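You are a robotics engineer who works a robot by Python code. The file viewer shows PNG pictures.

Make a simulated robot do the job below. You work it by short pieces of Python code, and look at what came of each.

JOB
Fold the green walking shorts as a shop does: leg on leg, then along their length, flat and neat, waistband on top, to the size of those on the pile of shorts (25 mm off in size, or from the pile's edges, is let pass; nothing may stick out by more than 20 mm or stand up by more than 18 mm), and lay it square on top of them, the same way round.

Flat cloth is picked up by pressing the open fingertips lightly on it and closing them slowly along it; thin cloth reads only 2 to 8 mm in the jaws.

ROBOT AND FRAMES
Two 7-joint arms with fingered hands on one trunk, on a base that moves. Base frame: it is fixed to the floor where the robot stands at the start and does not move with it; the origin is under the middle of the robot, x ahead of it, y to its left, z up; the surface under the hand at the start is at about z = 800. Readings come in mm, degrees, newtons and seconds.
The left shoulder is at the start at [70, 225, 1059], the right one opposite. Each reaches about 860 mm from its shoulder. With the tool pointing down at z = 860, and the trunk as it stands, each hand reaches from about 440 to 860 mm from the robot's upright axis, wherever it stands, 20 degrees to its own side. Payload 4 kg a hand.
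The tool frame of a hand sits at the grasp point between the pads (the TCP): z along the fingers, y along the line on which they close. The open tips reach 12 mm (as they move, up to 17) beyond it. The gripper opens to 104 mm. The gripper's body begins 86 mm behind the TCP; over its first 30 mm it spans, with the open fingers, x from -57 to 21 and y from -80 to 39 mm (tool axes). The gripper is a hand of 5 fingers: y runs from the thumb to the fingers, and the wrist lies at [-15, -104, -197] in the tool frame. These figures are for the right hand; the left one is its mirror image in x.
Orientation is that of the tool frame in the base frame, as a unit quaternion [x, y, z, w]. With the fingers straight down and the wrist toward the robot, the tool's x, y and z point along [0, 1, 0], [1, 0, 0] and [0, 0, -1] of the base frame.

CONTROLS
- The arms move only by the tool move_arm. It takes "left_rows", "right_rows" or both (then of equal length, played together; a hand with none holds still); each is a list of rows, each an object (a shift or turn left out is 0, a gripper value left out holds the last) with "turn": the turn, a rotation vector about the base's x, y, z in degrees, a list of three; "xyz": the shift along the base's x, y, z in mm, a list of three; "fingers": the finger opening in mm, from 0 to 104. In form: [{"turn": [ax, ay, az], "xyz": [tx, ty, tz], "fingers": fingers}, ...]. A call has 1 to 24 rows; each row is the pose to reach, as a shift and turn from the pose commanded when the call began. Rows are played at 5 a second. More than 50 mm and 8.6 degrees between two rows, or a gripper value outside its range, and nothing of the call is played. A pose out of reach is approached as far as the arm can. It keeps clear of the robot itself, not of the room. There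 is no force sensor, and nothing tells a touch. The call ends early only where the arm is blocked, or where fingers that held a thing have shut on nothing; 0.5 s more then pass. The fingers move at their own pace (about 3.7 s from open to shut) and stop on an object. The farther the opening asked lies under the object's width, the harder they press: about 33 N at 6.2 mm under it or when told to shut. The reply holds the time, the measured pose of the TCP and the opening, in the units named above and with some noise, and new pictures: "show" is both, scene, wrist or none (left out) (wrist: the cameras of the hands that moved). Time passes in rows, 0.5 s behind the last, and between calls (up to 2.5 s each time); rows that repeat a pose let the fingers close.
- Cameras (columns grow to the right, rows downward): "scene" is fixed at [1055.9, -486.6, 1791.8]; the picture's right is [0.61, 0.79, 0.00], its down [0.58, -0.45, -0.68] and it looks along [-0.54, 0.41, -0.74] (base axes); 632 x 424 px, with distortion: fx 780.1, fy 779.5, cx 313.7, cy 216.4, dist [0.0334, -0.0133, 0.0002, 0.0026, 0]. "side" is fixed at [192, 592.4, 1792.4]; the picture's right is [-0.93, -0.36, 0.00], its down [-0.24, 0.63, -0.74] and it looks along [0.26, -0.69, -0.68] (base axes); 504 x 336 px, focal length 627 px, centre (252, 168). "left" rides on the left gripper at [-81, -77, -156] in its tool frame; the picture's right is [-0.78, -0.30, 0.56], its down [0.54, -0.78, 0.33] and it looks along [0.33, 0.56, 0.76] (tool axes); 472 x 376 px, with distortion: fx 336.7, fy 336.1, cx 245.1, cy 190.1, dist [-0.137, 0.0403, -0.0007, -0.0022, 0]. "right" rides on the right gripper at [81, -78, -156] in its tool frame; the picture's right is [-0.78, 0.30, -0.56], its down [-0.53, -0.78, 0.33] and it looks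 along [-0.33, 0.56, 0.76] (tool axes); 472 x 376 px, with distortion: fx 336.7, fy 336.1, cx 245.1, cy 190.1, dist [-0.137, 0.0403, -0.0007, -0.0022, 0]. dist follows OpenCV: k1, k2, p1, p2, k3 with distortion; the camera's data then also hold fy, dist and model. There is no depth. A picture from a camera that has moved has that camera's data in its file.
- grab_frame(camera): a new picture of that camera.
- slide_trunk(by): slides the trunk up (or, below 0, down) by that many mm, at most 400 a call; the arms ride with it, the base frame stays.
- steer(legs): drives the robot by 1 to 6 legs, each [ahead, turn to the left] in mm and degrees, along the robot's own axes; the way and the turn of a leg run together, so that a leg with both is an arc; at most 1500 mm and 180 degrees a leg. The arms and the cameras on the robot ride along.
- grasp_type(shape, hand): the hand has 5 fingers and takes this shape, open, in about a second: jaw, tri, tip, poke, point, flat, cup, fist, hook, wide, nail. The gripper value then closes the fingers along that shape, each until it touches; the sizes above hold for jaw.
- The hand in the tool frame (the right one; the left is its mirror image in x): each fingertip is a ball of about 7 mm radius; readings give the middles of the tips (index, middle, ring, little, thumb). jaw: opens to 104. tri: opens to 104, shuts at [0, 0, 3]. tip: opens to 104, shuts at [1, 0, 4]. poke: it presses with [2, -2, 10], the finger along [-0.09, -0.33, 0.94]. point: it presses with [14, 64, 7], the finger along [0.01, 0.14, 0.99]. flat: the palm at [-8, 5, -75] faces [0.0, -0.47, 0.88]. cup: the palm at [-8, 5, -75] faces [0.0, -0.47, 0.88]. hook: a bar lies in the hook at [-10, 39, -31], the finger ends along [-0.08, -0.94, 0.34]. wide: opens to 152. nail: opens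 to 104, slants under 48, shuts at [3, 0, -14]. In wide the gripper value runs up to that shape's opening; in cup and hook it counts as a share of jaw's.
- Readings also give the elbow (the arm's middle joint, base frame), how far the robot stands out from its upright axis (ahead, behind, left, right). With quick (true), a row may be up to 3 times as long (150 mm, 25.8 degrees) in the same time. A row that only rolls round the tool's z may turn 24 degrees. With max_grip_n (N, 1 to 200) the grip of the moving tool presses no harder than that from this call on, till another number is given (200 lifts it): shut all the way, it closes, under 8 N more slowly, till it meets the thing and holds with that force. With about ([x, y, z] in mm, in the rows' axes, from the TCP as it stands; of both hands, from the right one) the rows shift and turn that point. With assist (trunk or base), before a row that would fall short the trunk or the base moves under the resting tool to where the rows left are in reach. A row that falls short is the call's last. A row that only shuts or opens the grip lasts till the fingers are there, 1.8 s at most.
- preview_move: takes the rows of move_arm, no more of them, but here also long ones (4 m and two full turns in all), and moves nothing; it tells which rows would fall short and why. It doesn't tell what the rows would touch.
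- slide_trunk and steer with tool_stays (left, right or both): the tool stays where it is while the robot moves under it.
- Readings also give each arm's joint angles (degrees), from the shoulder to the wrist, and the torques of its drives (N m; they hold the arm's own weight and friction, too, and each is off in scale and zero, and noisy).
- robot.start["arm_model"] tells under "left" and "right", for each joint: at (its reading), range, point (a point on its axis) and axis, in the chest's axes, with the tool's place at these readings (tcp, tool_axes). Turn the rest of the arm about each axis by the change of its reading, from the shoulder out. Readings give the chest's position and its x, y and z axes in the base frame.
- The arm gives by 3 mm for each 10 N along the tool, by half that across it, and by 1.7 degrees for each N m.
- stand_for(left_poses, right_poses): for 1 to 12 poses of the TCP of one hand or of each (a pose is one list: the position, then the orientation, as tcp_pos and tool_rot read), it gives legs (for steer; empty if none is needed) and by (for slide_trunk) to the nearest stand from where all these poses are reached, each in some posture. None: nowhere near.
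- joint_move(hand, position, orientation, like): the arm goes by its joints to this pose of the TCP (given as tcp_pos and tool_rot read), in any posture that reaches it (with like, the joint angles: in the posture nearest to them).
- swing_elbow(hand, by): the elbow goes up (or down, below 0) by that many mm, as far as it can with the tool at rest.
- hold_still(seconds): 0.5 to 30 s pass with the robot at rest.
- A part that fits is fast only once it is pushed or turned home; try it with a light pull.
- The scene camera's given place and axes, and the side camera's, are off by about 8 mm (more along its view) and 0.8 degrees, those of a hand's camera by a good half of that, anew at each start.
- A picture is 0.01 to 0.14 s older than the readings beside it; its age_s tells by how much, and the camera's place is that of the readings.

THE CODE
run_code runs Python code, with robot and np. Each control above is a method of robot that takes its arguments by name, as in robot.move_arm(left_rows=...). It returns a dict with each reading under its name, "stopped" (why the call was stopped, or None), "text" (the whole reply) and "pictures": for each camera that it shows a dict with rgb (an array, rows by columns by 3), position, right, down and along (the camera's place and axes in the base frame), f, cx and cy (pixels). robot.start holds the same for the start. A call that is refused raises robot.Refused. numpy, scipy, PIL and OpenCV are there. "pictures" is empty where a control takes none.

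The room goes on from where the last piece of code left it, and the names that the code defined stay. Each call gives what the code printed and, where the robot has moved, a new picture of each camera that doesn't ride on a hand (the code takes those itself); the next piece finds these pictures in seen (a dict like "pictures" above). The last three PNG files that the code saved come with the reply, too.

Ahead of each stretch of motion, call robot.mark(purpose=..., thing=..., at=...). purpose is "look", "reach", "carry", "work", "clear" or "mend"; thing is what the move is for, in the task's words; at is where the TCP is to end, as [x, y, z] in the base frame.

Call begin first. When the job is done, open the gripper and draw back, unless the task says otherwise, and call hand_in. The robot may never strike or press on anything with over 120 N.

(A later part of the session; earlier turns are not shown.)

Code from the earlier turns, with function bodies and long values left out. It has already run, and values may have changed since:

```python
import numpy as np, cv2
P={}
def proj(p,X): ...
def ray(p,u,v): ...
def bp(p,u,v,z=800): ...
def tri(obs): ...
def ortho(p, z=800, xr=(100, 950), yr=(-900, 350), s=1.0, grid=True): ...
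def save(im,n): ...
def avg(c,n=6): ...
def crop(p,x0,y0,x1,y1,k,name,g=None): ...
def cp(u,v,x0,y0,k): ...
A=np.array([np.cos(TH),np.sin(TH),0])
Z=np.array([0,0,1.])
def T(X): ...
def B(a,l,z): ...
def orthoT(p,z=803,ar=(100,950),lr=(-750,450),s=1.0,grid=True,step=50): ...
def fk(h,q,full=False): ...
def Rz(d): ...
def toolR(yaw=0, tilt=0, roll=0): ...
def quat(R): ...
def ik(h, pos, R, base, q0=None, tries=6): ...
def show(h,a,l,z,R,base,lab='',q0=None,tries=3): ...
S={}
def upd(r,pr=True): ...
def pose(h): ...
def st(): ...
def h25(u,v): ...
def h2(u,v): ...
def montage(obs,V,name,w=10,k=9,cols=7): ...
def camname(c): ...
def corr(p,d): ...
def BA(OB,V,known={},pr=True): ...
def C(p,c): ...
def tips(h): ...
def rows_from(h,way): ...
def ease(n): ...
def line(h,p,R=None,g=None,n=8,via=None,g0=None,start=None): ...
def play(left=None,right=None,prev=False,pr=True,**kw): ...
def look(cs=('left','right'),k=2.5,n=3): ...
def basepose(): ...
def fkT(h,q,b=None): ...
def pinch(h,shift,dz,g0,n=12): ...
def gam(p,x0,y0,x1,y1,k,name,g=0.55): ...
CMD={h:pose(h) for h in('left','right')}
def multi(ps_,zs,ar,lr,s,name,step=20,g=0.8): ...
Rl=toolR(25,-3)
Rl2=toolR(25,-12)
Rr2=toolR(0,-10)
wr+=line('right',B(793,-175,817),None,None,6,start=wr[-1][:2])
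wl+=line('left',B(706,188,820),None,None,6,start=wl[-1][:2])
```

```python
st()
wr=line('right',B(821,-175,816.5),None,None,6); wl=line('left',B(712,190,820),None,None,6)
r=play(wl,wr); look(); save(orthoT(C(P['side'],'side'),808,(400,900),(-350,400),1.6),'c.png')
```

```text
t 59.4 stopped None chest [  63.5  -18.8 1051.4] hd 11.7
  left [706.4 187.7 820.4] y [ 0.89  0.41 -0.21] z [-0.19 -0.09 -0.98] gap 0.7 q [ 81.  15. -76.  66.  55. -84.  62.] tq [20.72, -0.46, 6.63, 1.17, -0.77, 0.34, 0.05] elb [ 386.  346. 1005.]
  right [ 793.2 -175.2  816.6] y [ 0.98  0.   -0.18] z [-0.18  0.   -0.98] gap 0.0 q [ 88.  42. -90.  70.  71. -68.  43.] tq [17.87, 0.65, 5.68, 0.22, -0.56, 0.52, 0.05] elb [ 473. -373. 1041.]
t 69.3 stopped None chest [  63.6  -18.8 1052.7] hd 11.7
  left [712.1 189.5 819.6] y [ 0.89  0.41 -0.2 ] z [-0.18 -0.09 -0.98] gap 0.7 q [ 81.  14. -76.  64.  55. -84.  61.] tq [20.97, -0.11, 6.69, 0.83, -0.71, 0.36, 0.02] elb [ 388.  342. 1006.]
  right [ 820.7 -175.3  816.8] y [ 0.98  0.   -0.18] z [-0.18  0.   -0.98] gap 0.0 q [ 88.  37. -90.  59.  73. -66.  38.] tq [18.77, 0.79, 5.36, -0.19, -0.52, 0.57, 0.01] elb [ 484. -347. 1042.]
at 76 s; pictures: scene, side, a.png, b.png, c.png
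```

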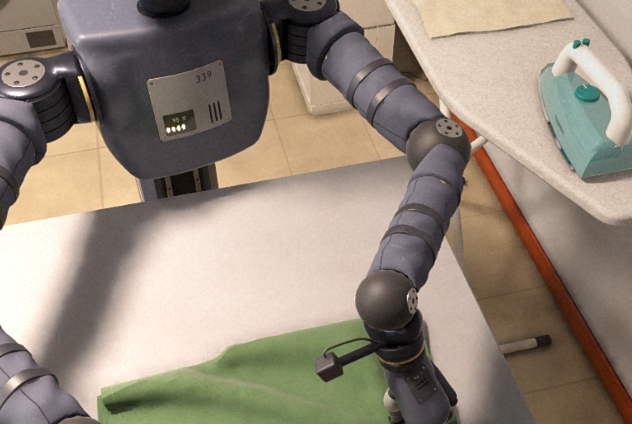

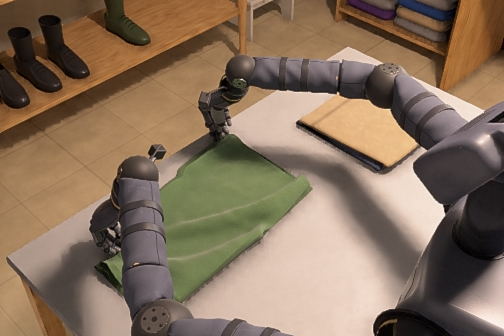

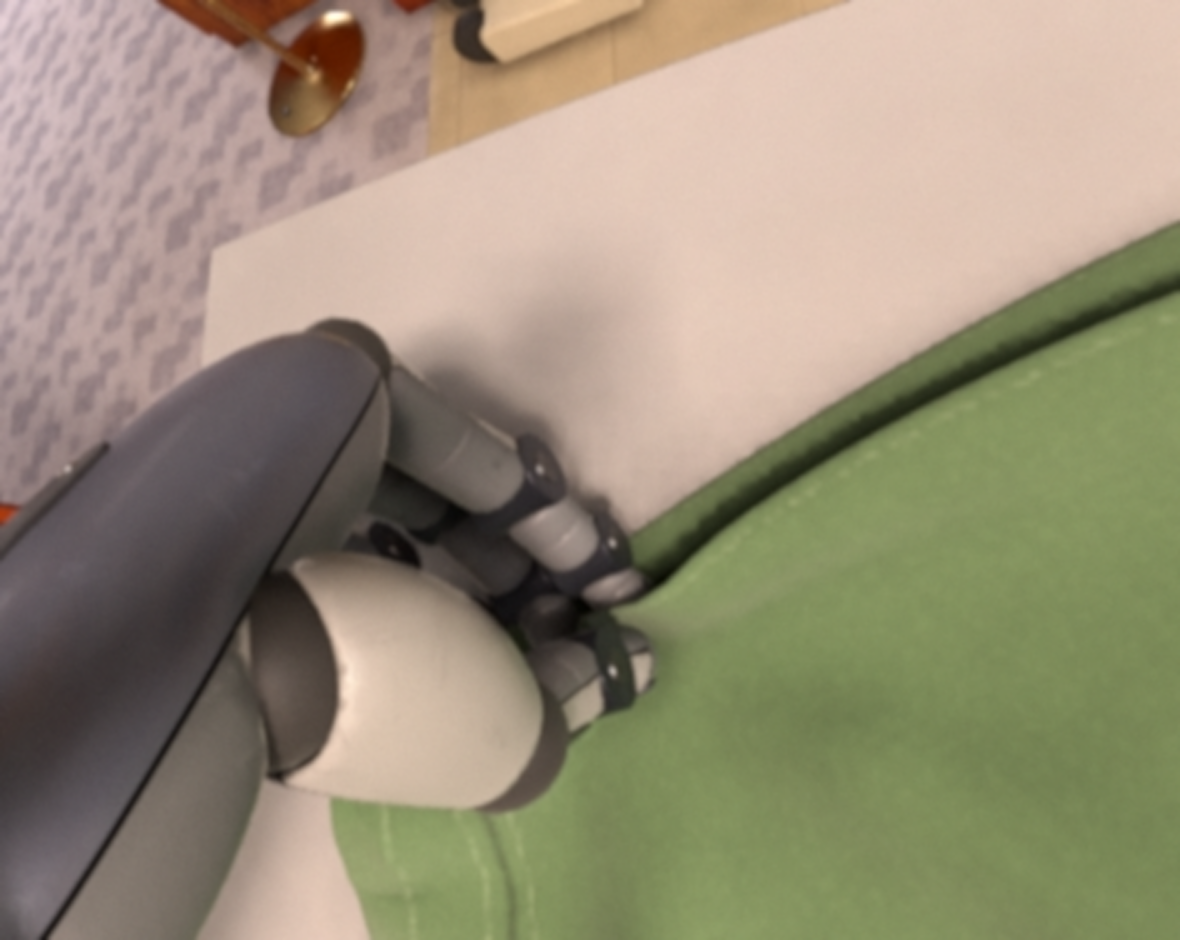

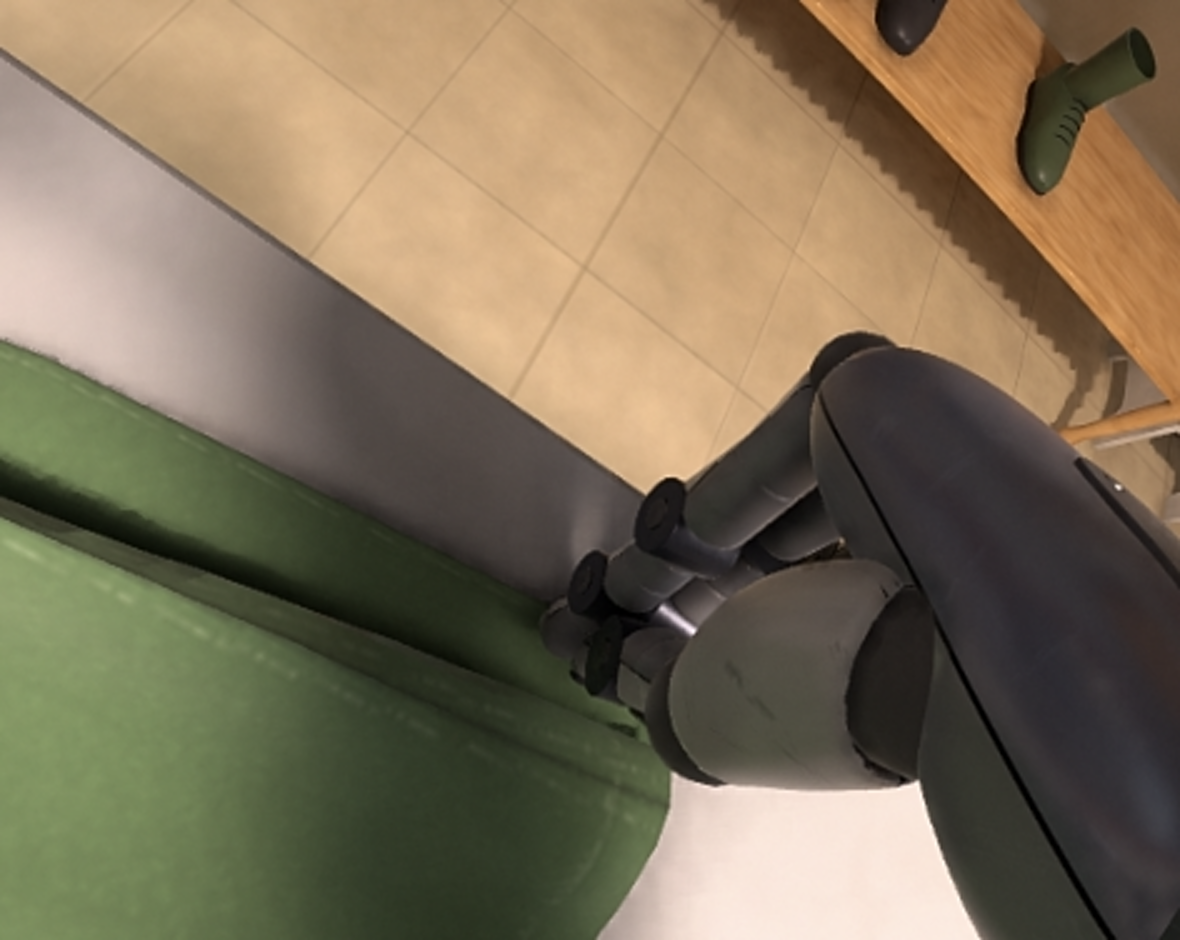

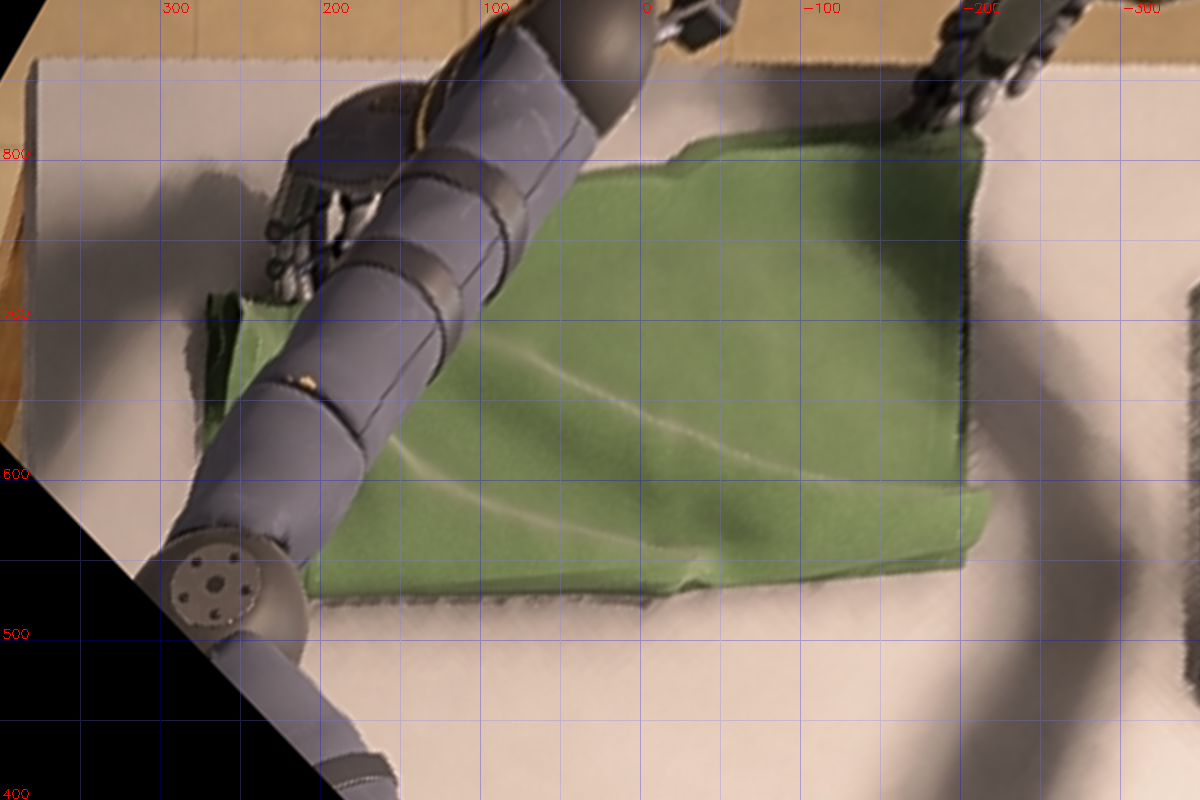

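```python
for c in ('scene','side'): P[c]=avg(c,8)
gam(P['scene'],85,335,255,424,7,'a.png',0.8)
gam(P['side'],205,125,325,255,8,'b.png',0.8)
```

```text
at 85 s; pictures: a.png, b.png
```

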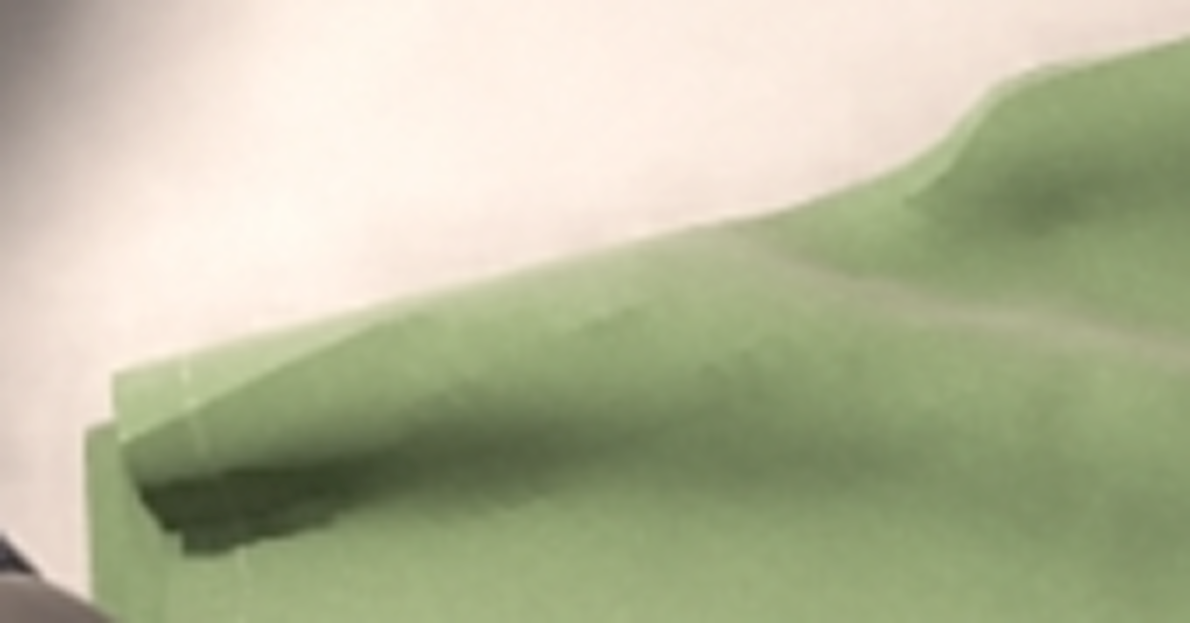

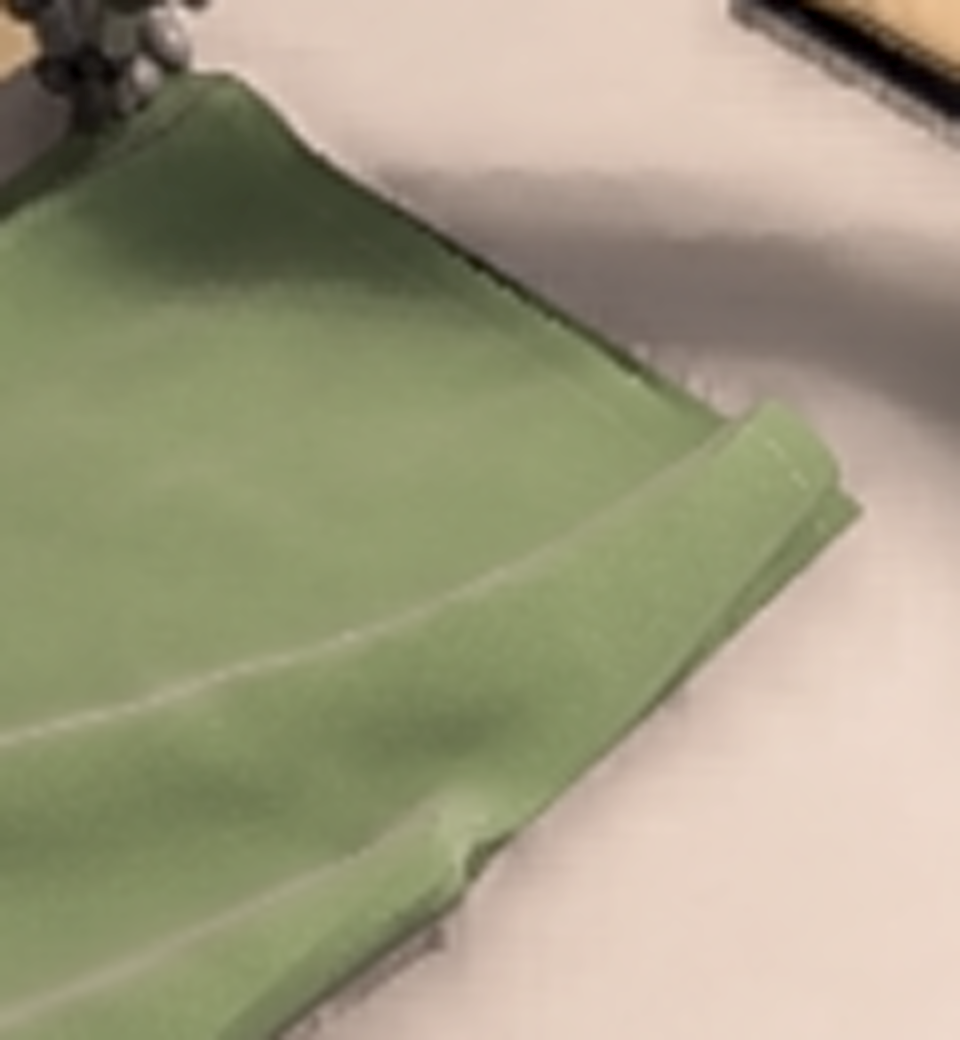

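```python
robot.mark(purpose='mend',thing='green walking shorts, outer hem corner of the top leg',at=[float(v) for v in B(772,-178,817)])
Rv=toolR(0,0)
wr=line('right',B(815,-176,840),None,0,2)
wr+=line('right',B(772,-178,838),Rv,50,8,start=wr[-1][:2],via=B(795,-177,850),g0=5)
wr+=line('right',B(772,-178,817),Rv,50,4,start=wr[-1][:2])
r=play(right=wr); print(S['right_fingertips']); look(('right',),n=1)
```

```text
t 88.6 stopped None chest [  63.6  -18.8 1052.1] hd 11.7
  left [712.3 189.3 820.1] y [ 0.89  0.41 -0.21] z [-0.19 -0.09 -0.98] gap 0.7 q [ 81.  14. -76.  64.  55. -84.  61.] tq [21.23, -0.19, 6.64, 0.87, -0.67, 0.35, 0.01] elb [ 388.  342. 1006.]
  right [ 772.5 -178.8  817.1] y [ 1. -0.  0.] z [ 0. -0. -1.] gap 47.7 q [ 88.  50. -93.  87.  58. -62.  58.] tq [16.28, 0.12, 6.92, 0.33, -0.64, 0.43, 0.03] elb [ 449. -413. 1042.]
[[6.4, 32.0, 4.3], [-10.8, 32.1, 4.4], [-28.1, 33.1, -0.1], [-42.8, 34.4, -12.5], [0.0, -32.9, 3.2]]
at 89 s; pictures: scene, side, a.png
```

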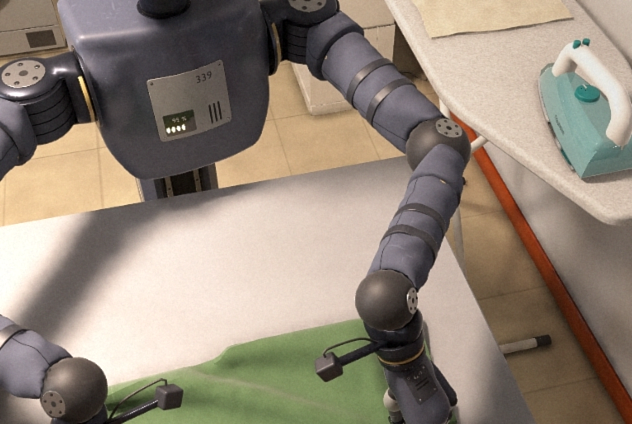

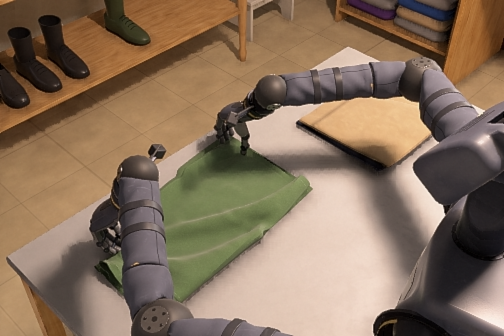

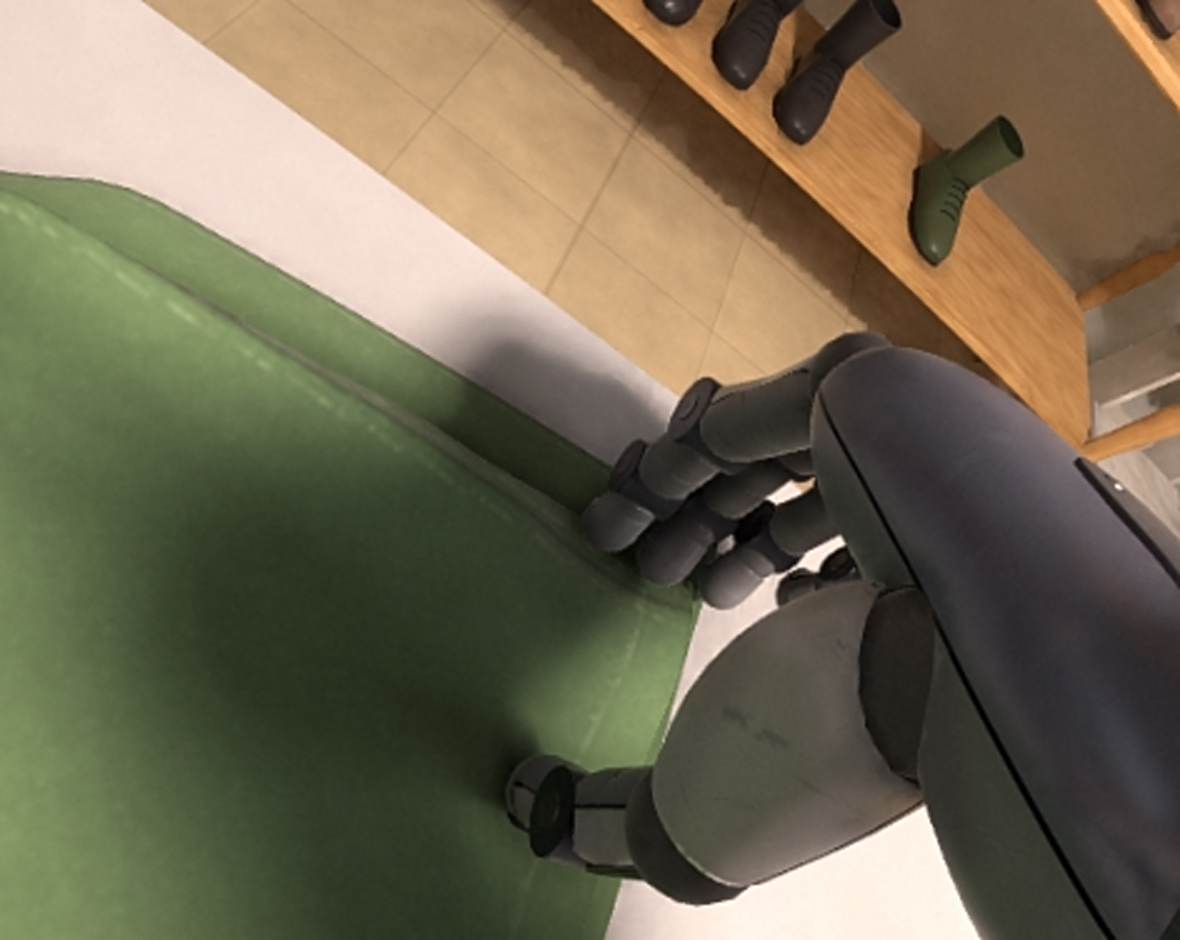

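```python
p,R=CMD['right']; R2=toolR(0,1.5)
wr=[(p-Z*1.5,R2,50)]+[(p-Z*1.5+A*6*i/10,R2,50*(1-i/10)) for i in range(1,11)]; wr+=[wr[-1]]*3
r=play(right=wr); print(S['right_fingertips']); look(('right',),n=1); gam(P['right'],120,170,320,330,6,'b.png',0.5)
```

```text
t 93.0 stopped None chest [  63.4  -18.6 1052.1] hd 11.7
  left [712.1 189.3 820.2] y [ 0.89  0.41 -0.21] z [-0.19 -0.09 -0.98] gap 0.7 q [ 81.  14. -76.  64.  55. -84.  61.] tq [21.26, 0.28, 6.47, 0.68, -0.76, 0.22, -0.02] elb [ 388.  342. 1006.]
  right [ 777.7 -177.6  816.2] y [1.   0.   0.03] z [ 0.03  0.   -1.  ] gap 3.3 q [ 87.  50. -93.  87.  56. -61.  59.] tq [15.78, 2.42, 5.79, -0.08, -0.73, 0.09, -0.07] elb [ 450. -412. 1040.]
[[5.7, 11.3, 4.1], [-11.6, 11.6, 5.6], [-27.9, 5.5, 1.0], [-42.3, 7.1, -12.5], [-2.1, 6.0, -3.2]]
at 93 s; pictures: scene, side, a.png, b.png
```

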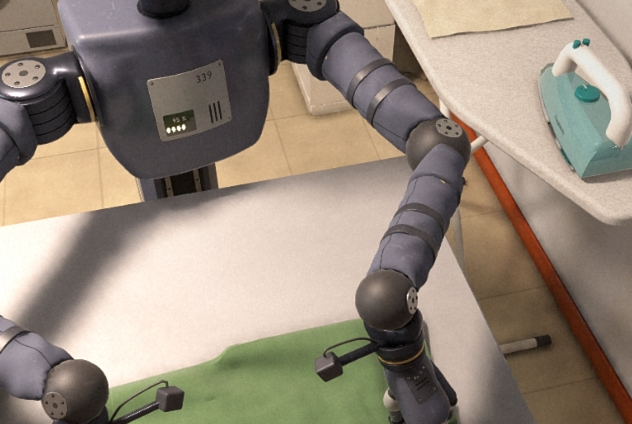

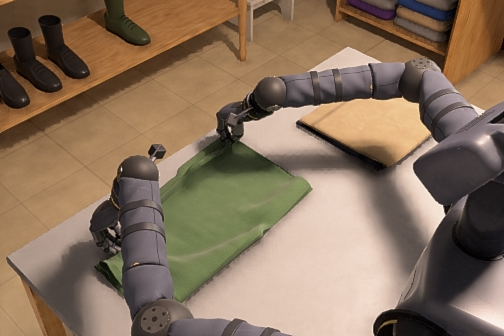

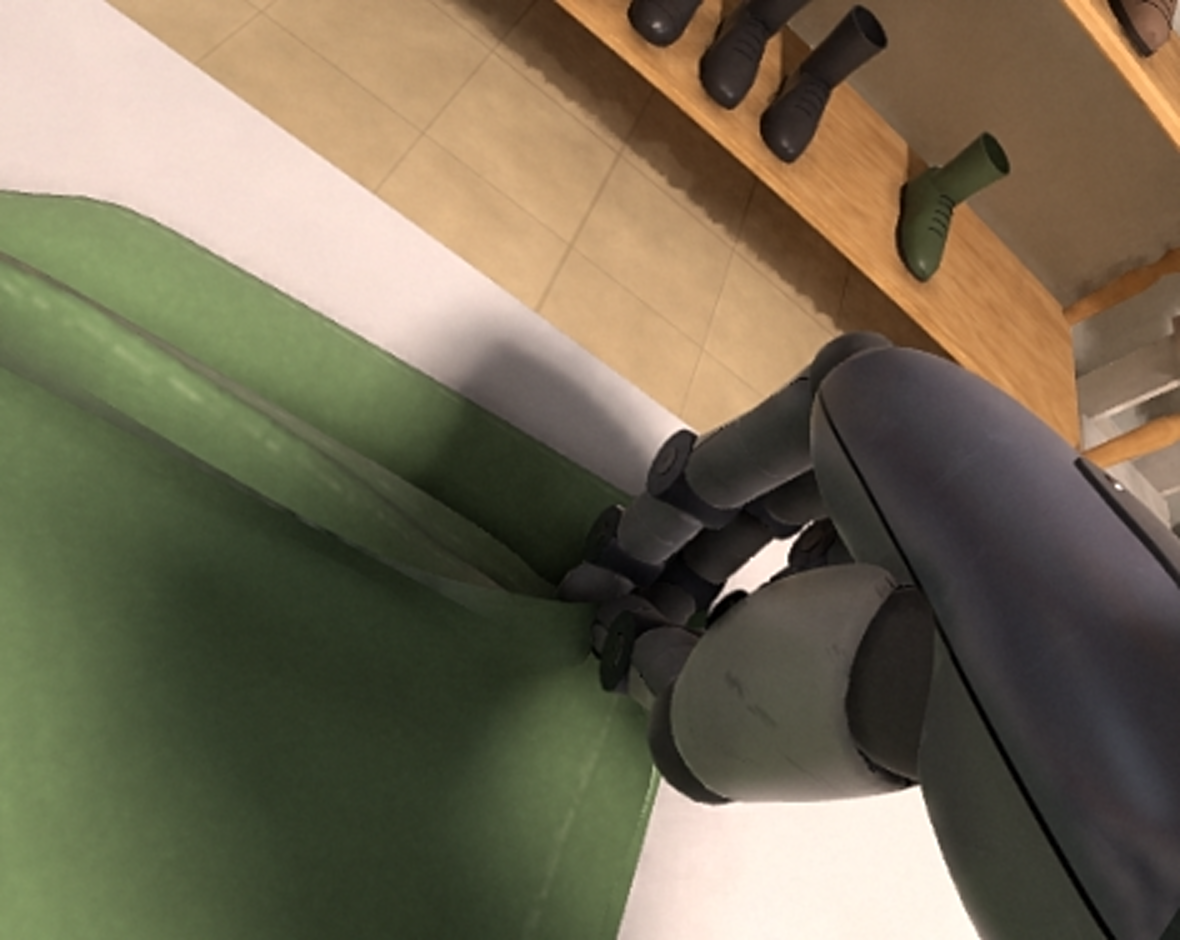

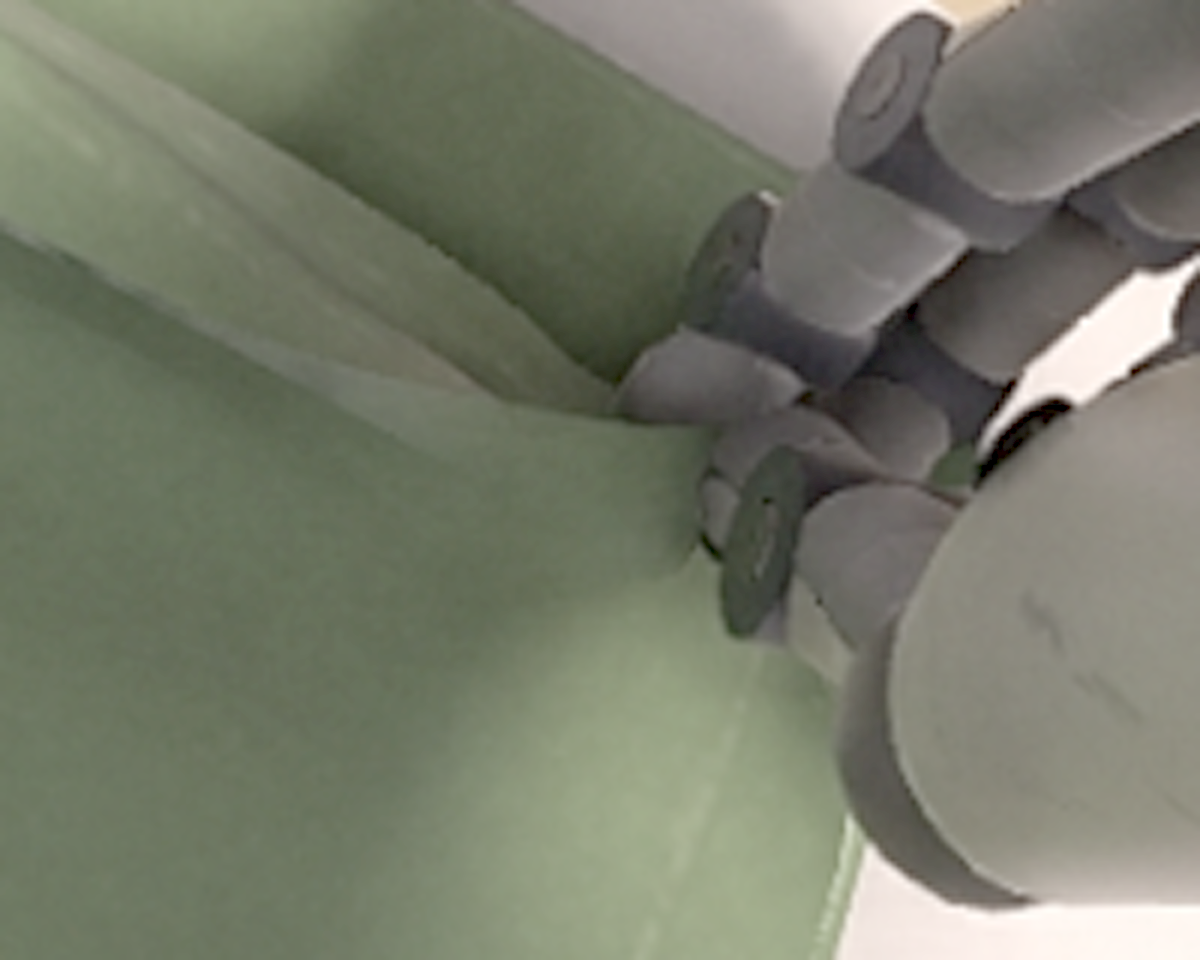

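```python
wr=line('right',B(792,-178,838),toolR(0,-4),None,4)
wl=[(CMD['left'][0],CMD['left'][1],None)]*4
r=play(right=wr,pr=False); look(('right',),n=1); save(orthoT(C(P['side'],'side'),808,(400,900),(-350,400),1.6),'c.png'); st()
```

```text
t 94.3 stopped None chest [  63.6  -18.7 1052.1] hd 11.7
  left [712.3 189.3 820.2] y [ 0.89  0.41 -0.2 ] z [-0.18 -0.09 -0.98] gap 0.7 q [ 81.  14. -76.  64.  55. -84.  61.] tq [21.22, 0.12, 6.45, 0.64, -0.72, 0.15, -0.03] elb [ 388.  342. 1006.]
  right [ 792. -178.  838.] y [ 1.    0.   -0.07] z [-0.07  0.   -1.  ] gap 3.0 q [ 90.  46. -91.  77.  66. -65.  49.] tq [17.75, 1.17, 6.53, -0.22, -0.98, 0.36, -0.05] elb [ 463. -392. 1050.]
at 94 s; pictures: scene, side, a.png, c.png
```

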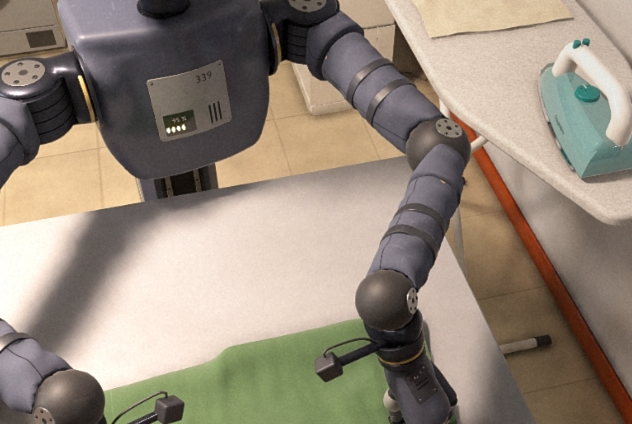

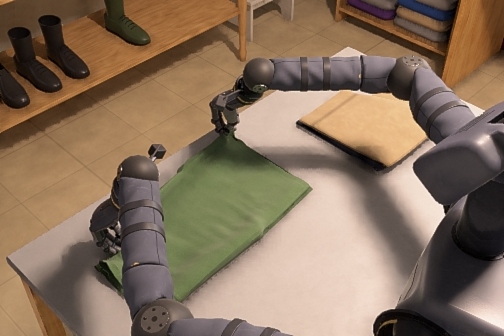

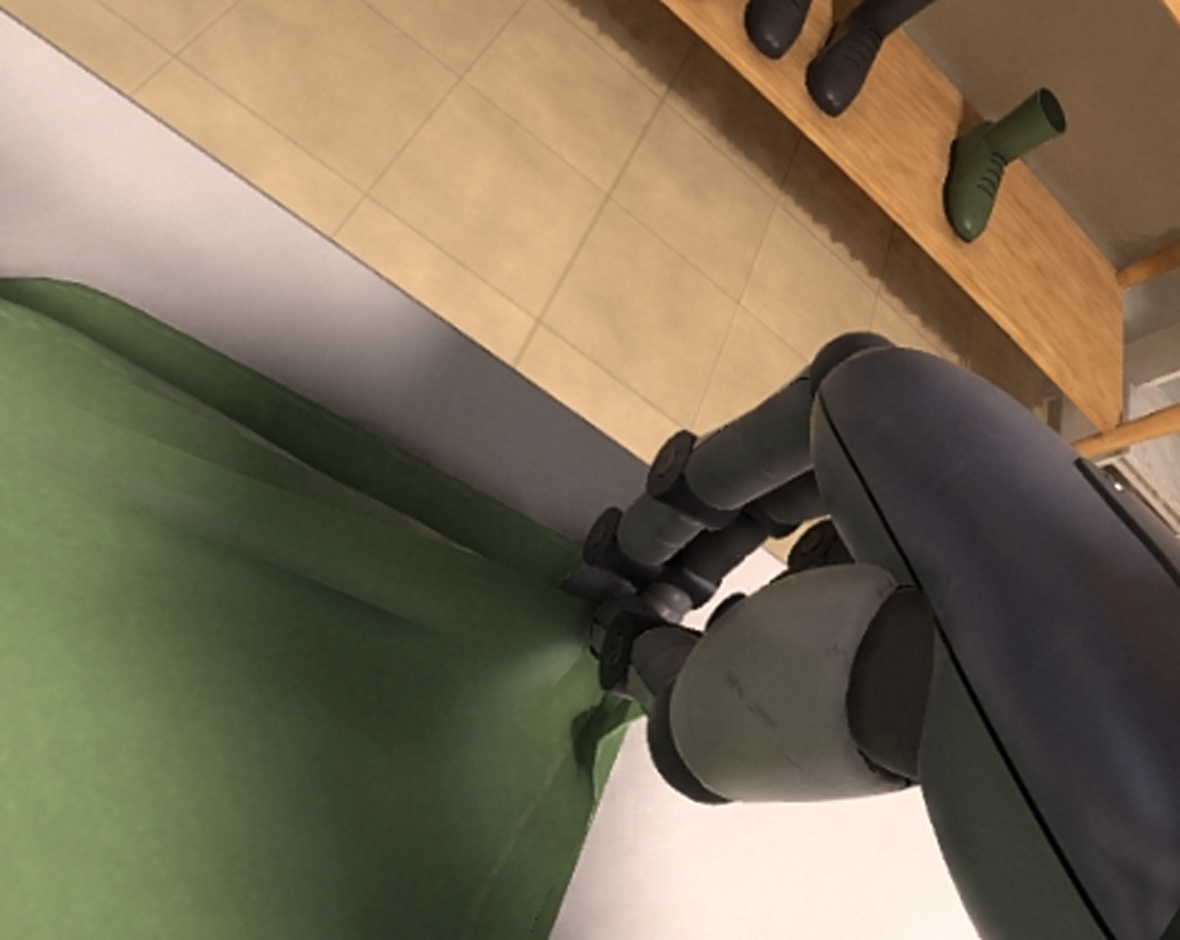

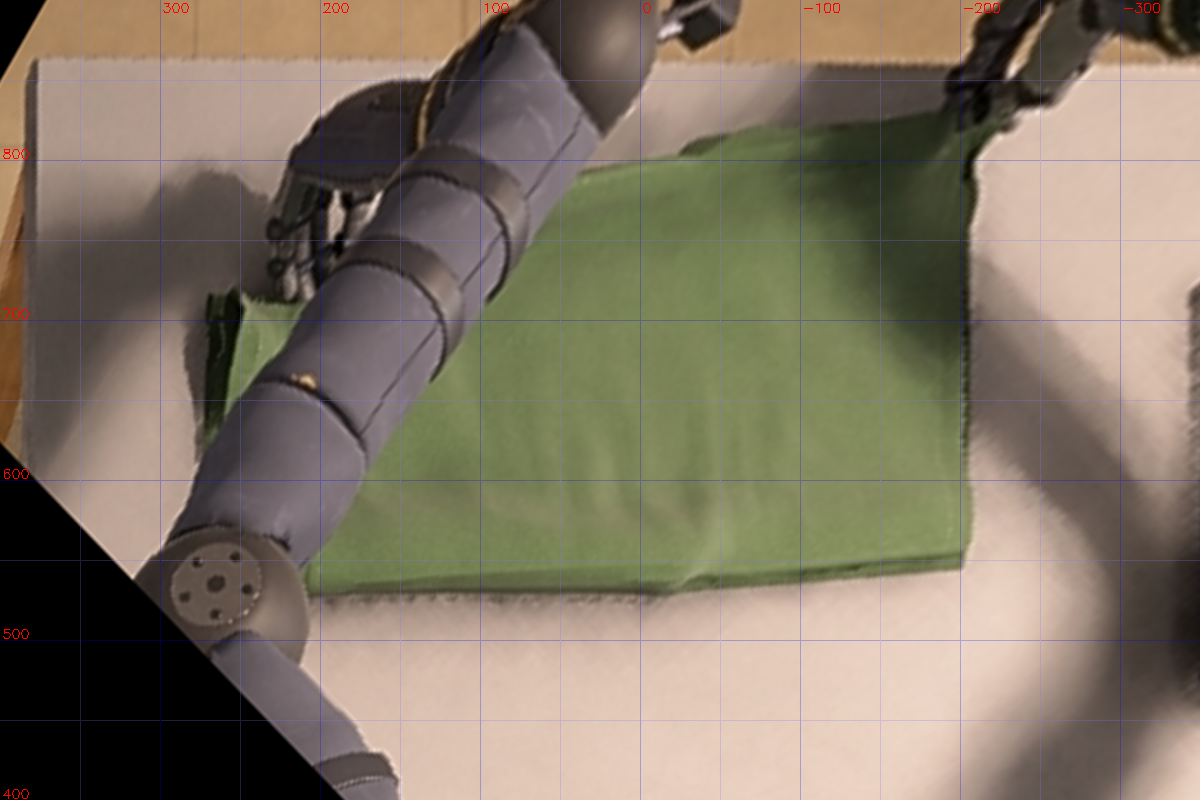

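```python
robot.mark(purpose='clear',thing='green walking shorts, folded leg on leg',at=[float(v) for v in B(770,-150,930)])
p,R=CMD['left']; y=R[:,1]
wl=[(p+Z*2*i/4,R,g) for i,g in zip((1,2,3,4),(6,12,18,24))]+[(p+Z*4+y*[8,8,0],R,24),(p+Z*12+y*[18,18,0],R,30)]
wl+=line('left',B(640,150,960),toolR(-25,0),60,9,start=wl[-1][:2],via=B(735,200,900),g0=30)
p,R=CMD['right']
wr=[(p-Z*5*i/4+A*3*i/4,R,g) for i,g in zip((1,2,3,4),(8,16,24,32))]+[(p-Z*3+A*5,R,38),(p+Z*8+A*6,R,44)]
wr+=line('right',B(740,-130,960),toolR(45,0),60,9,start=wr[-1][:2],via=B(795,-175,910),g0=44)
r=play(wl,wr,prev=True)
if 'every row' in r['text']:
    r=play(wl,wr); look(n=2); save(orthoT(C(P['side'],'side'),808,(400,900),(-350,400),1.6),'c.png')
```

```text
every row is in reach
left fingertips at the last pose, as now bent (base frame): [[649.0, -122.0, 956.0], [660.0, -109.0, 958.0], [670.0, -95.0, 959.0], [682.0, -86.0, 972.0], [645.0, -109.0, 959.0]]
right fingertips at the last pose, as now bent (base frame): [[639.0, -399.0, 956.0], [646.0, -414.0, 955.0], [645.0, -433.0, 959.0], [652.0, -446.0, 972.0], [637.0, -408.0, 963.0]]
t 97.9 stopped None chest [  63.6  -18.8 1051.2] hd 11.7
  left [639.6 149.4 959.8] y [ 0.91 -0.42  0.  ] z [ 0. -0. -1.] gap 58.5 q [ 87.  29. -68.  91.  73. -77.  24.] tq [18.61, -0.78, 7.95, -0.43, -0.39, 0.8, -0.03] elb [ 349.  416. 1045.]
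  right [ 739.5 -130.4  960. ] y [0.7  0.71 0.01] z [ 0.  0. -1.] gap 59.2 q [ 97.  50. -82.  82.  93. -67.  -0.] tq [15.59, -0.49, 6.74, -0.18, -0.02, 0.83, 0.01] elb [ 448. -413. 1081.]
at 98 s; pictures: scene, side, a.png, b.png, c.png
```

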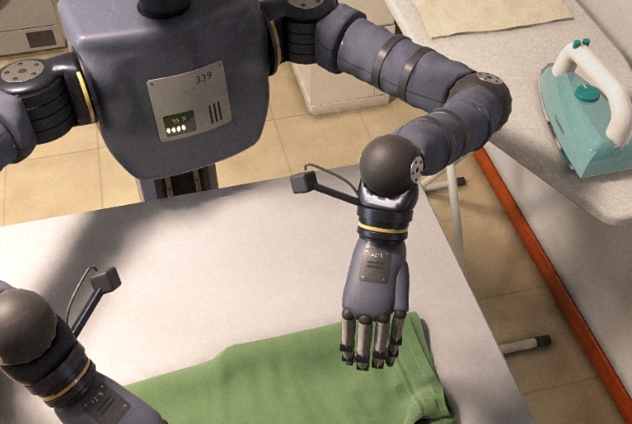

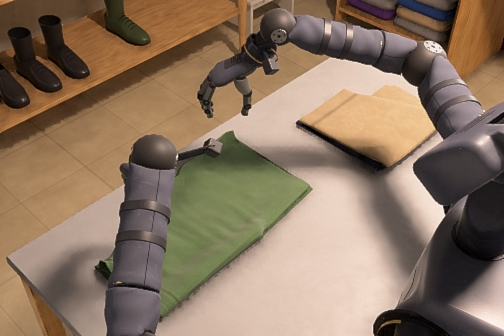

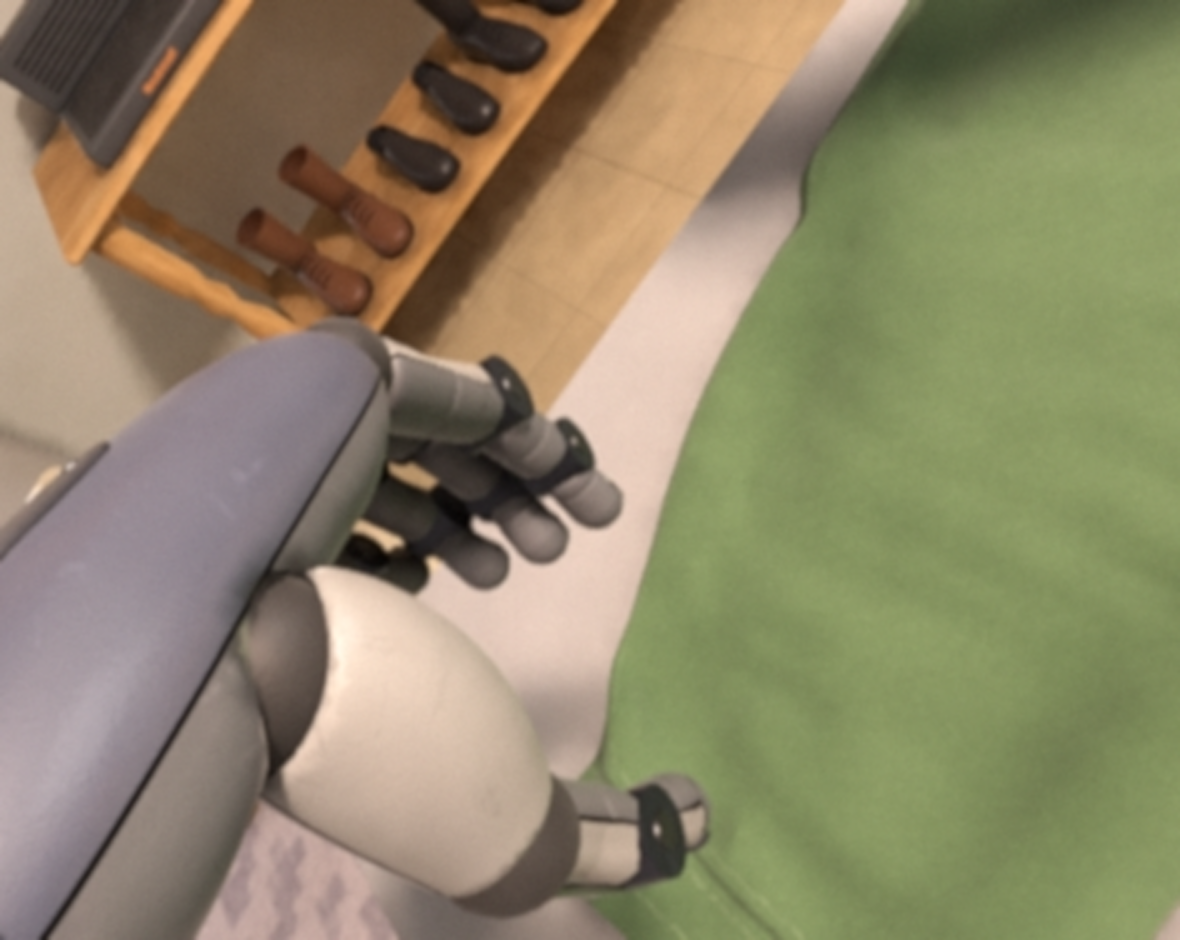

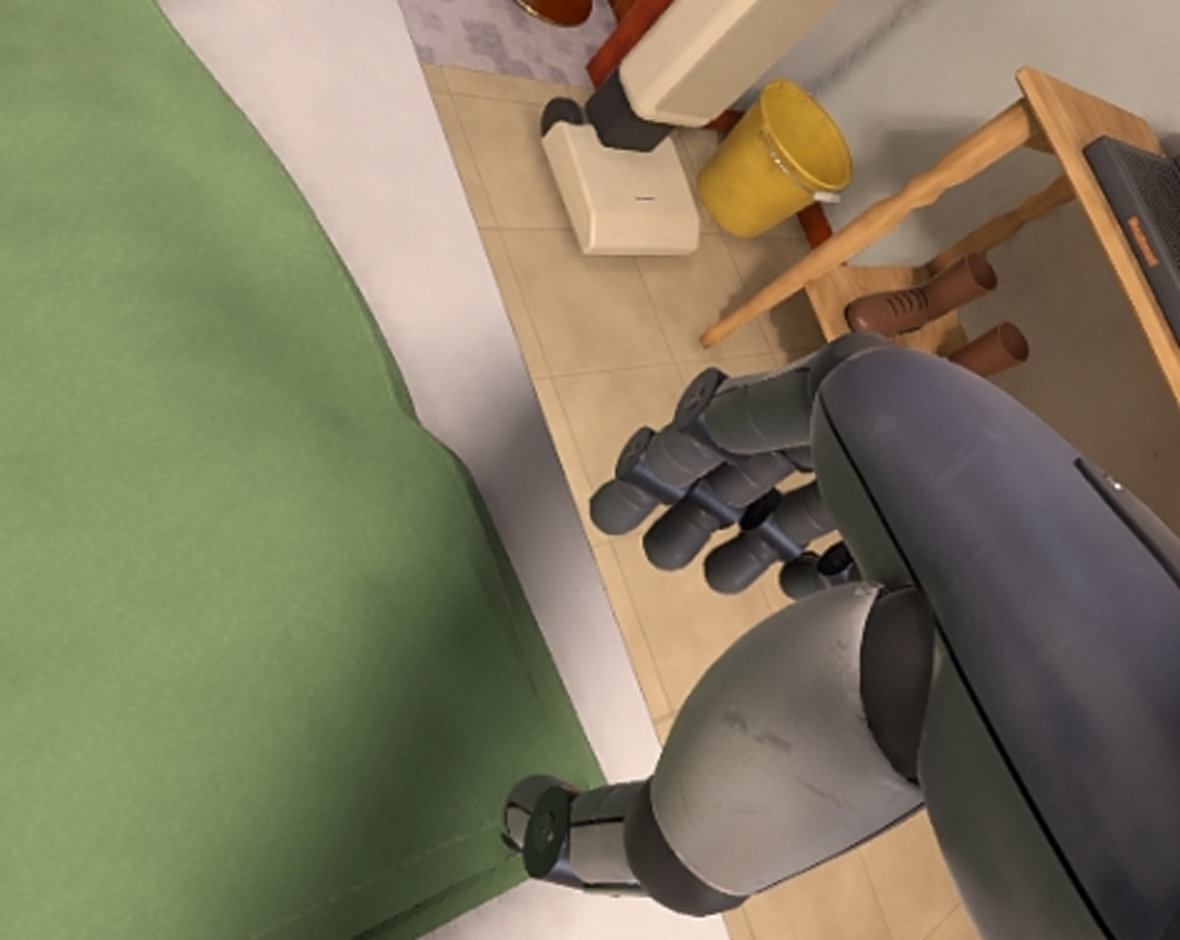

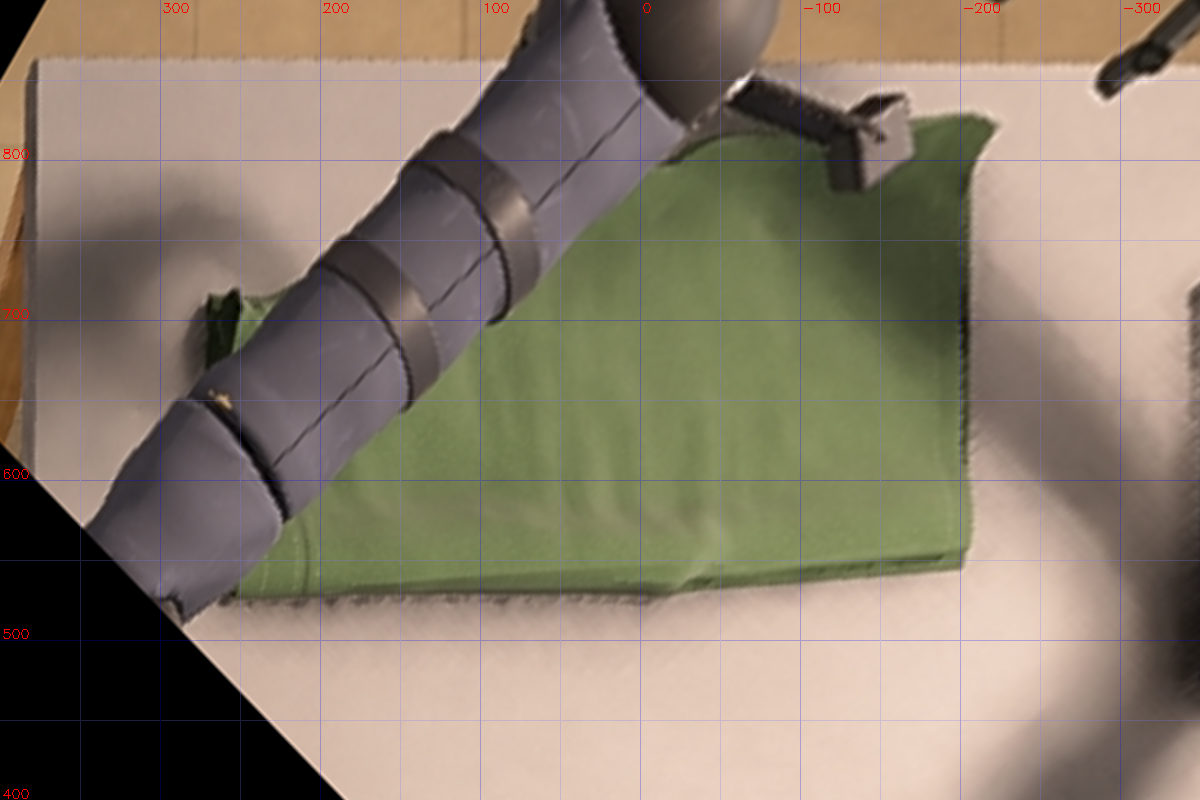

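```python
st()
cams={c:C(P[c],c) for c in P}
ims=[orthoT(cams[c],812,(490,870),(-250,310),1.15,True,50) for c in ('left','right','scene','side')]
save(np.vstack([np.hstack(ims[:2]),np.hstack(ims[2:])]),'a.png')
gam(P['scene'],190,290,480,424,4.2,'b.png',0.9)
gam(P['side'],85,120,325,330,5,'c.png',0.8)
```

```text
t 97.9 stopped None chest [  63.6  -18.8 1051.2] hd 11.7
  left [639.6 149.4 959.8] y [ 0.91 -0.42  0.  ] z [ 0. -0. -1.] gap 58.5 q [ 87.  29. -68.  91.  73. -77.  24.] tq [18.61, -0.78, 7.95, -0.43, -0.39, 0.8, -0.03] elb [ 349.  416. 1045.]
  right [ 739.5 -130.4  960. ] y [0.7  0.71 0.01] z [ 0.  0. -1.] gap 59.2 q [ 97.  50. -82.  82.  93. -67.  -0.] tq [15.59, -0.49, 6.74, -0.18, -0.02, 0.83, 0.01] elb [ 448. -413. 1081.]
at 98 s; pictures: a.png, b.png, c.png
```

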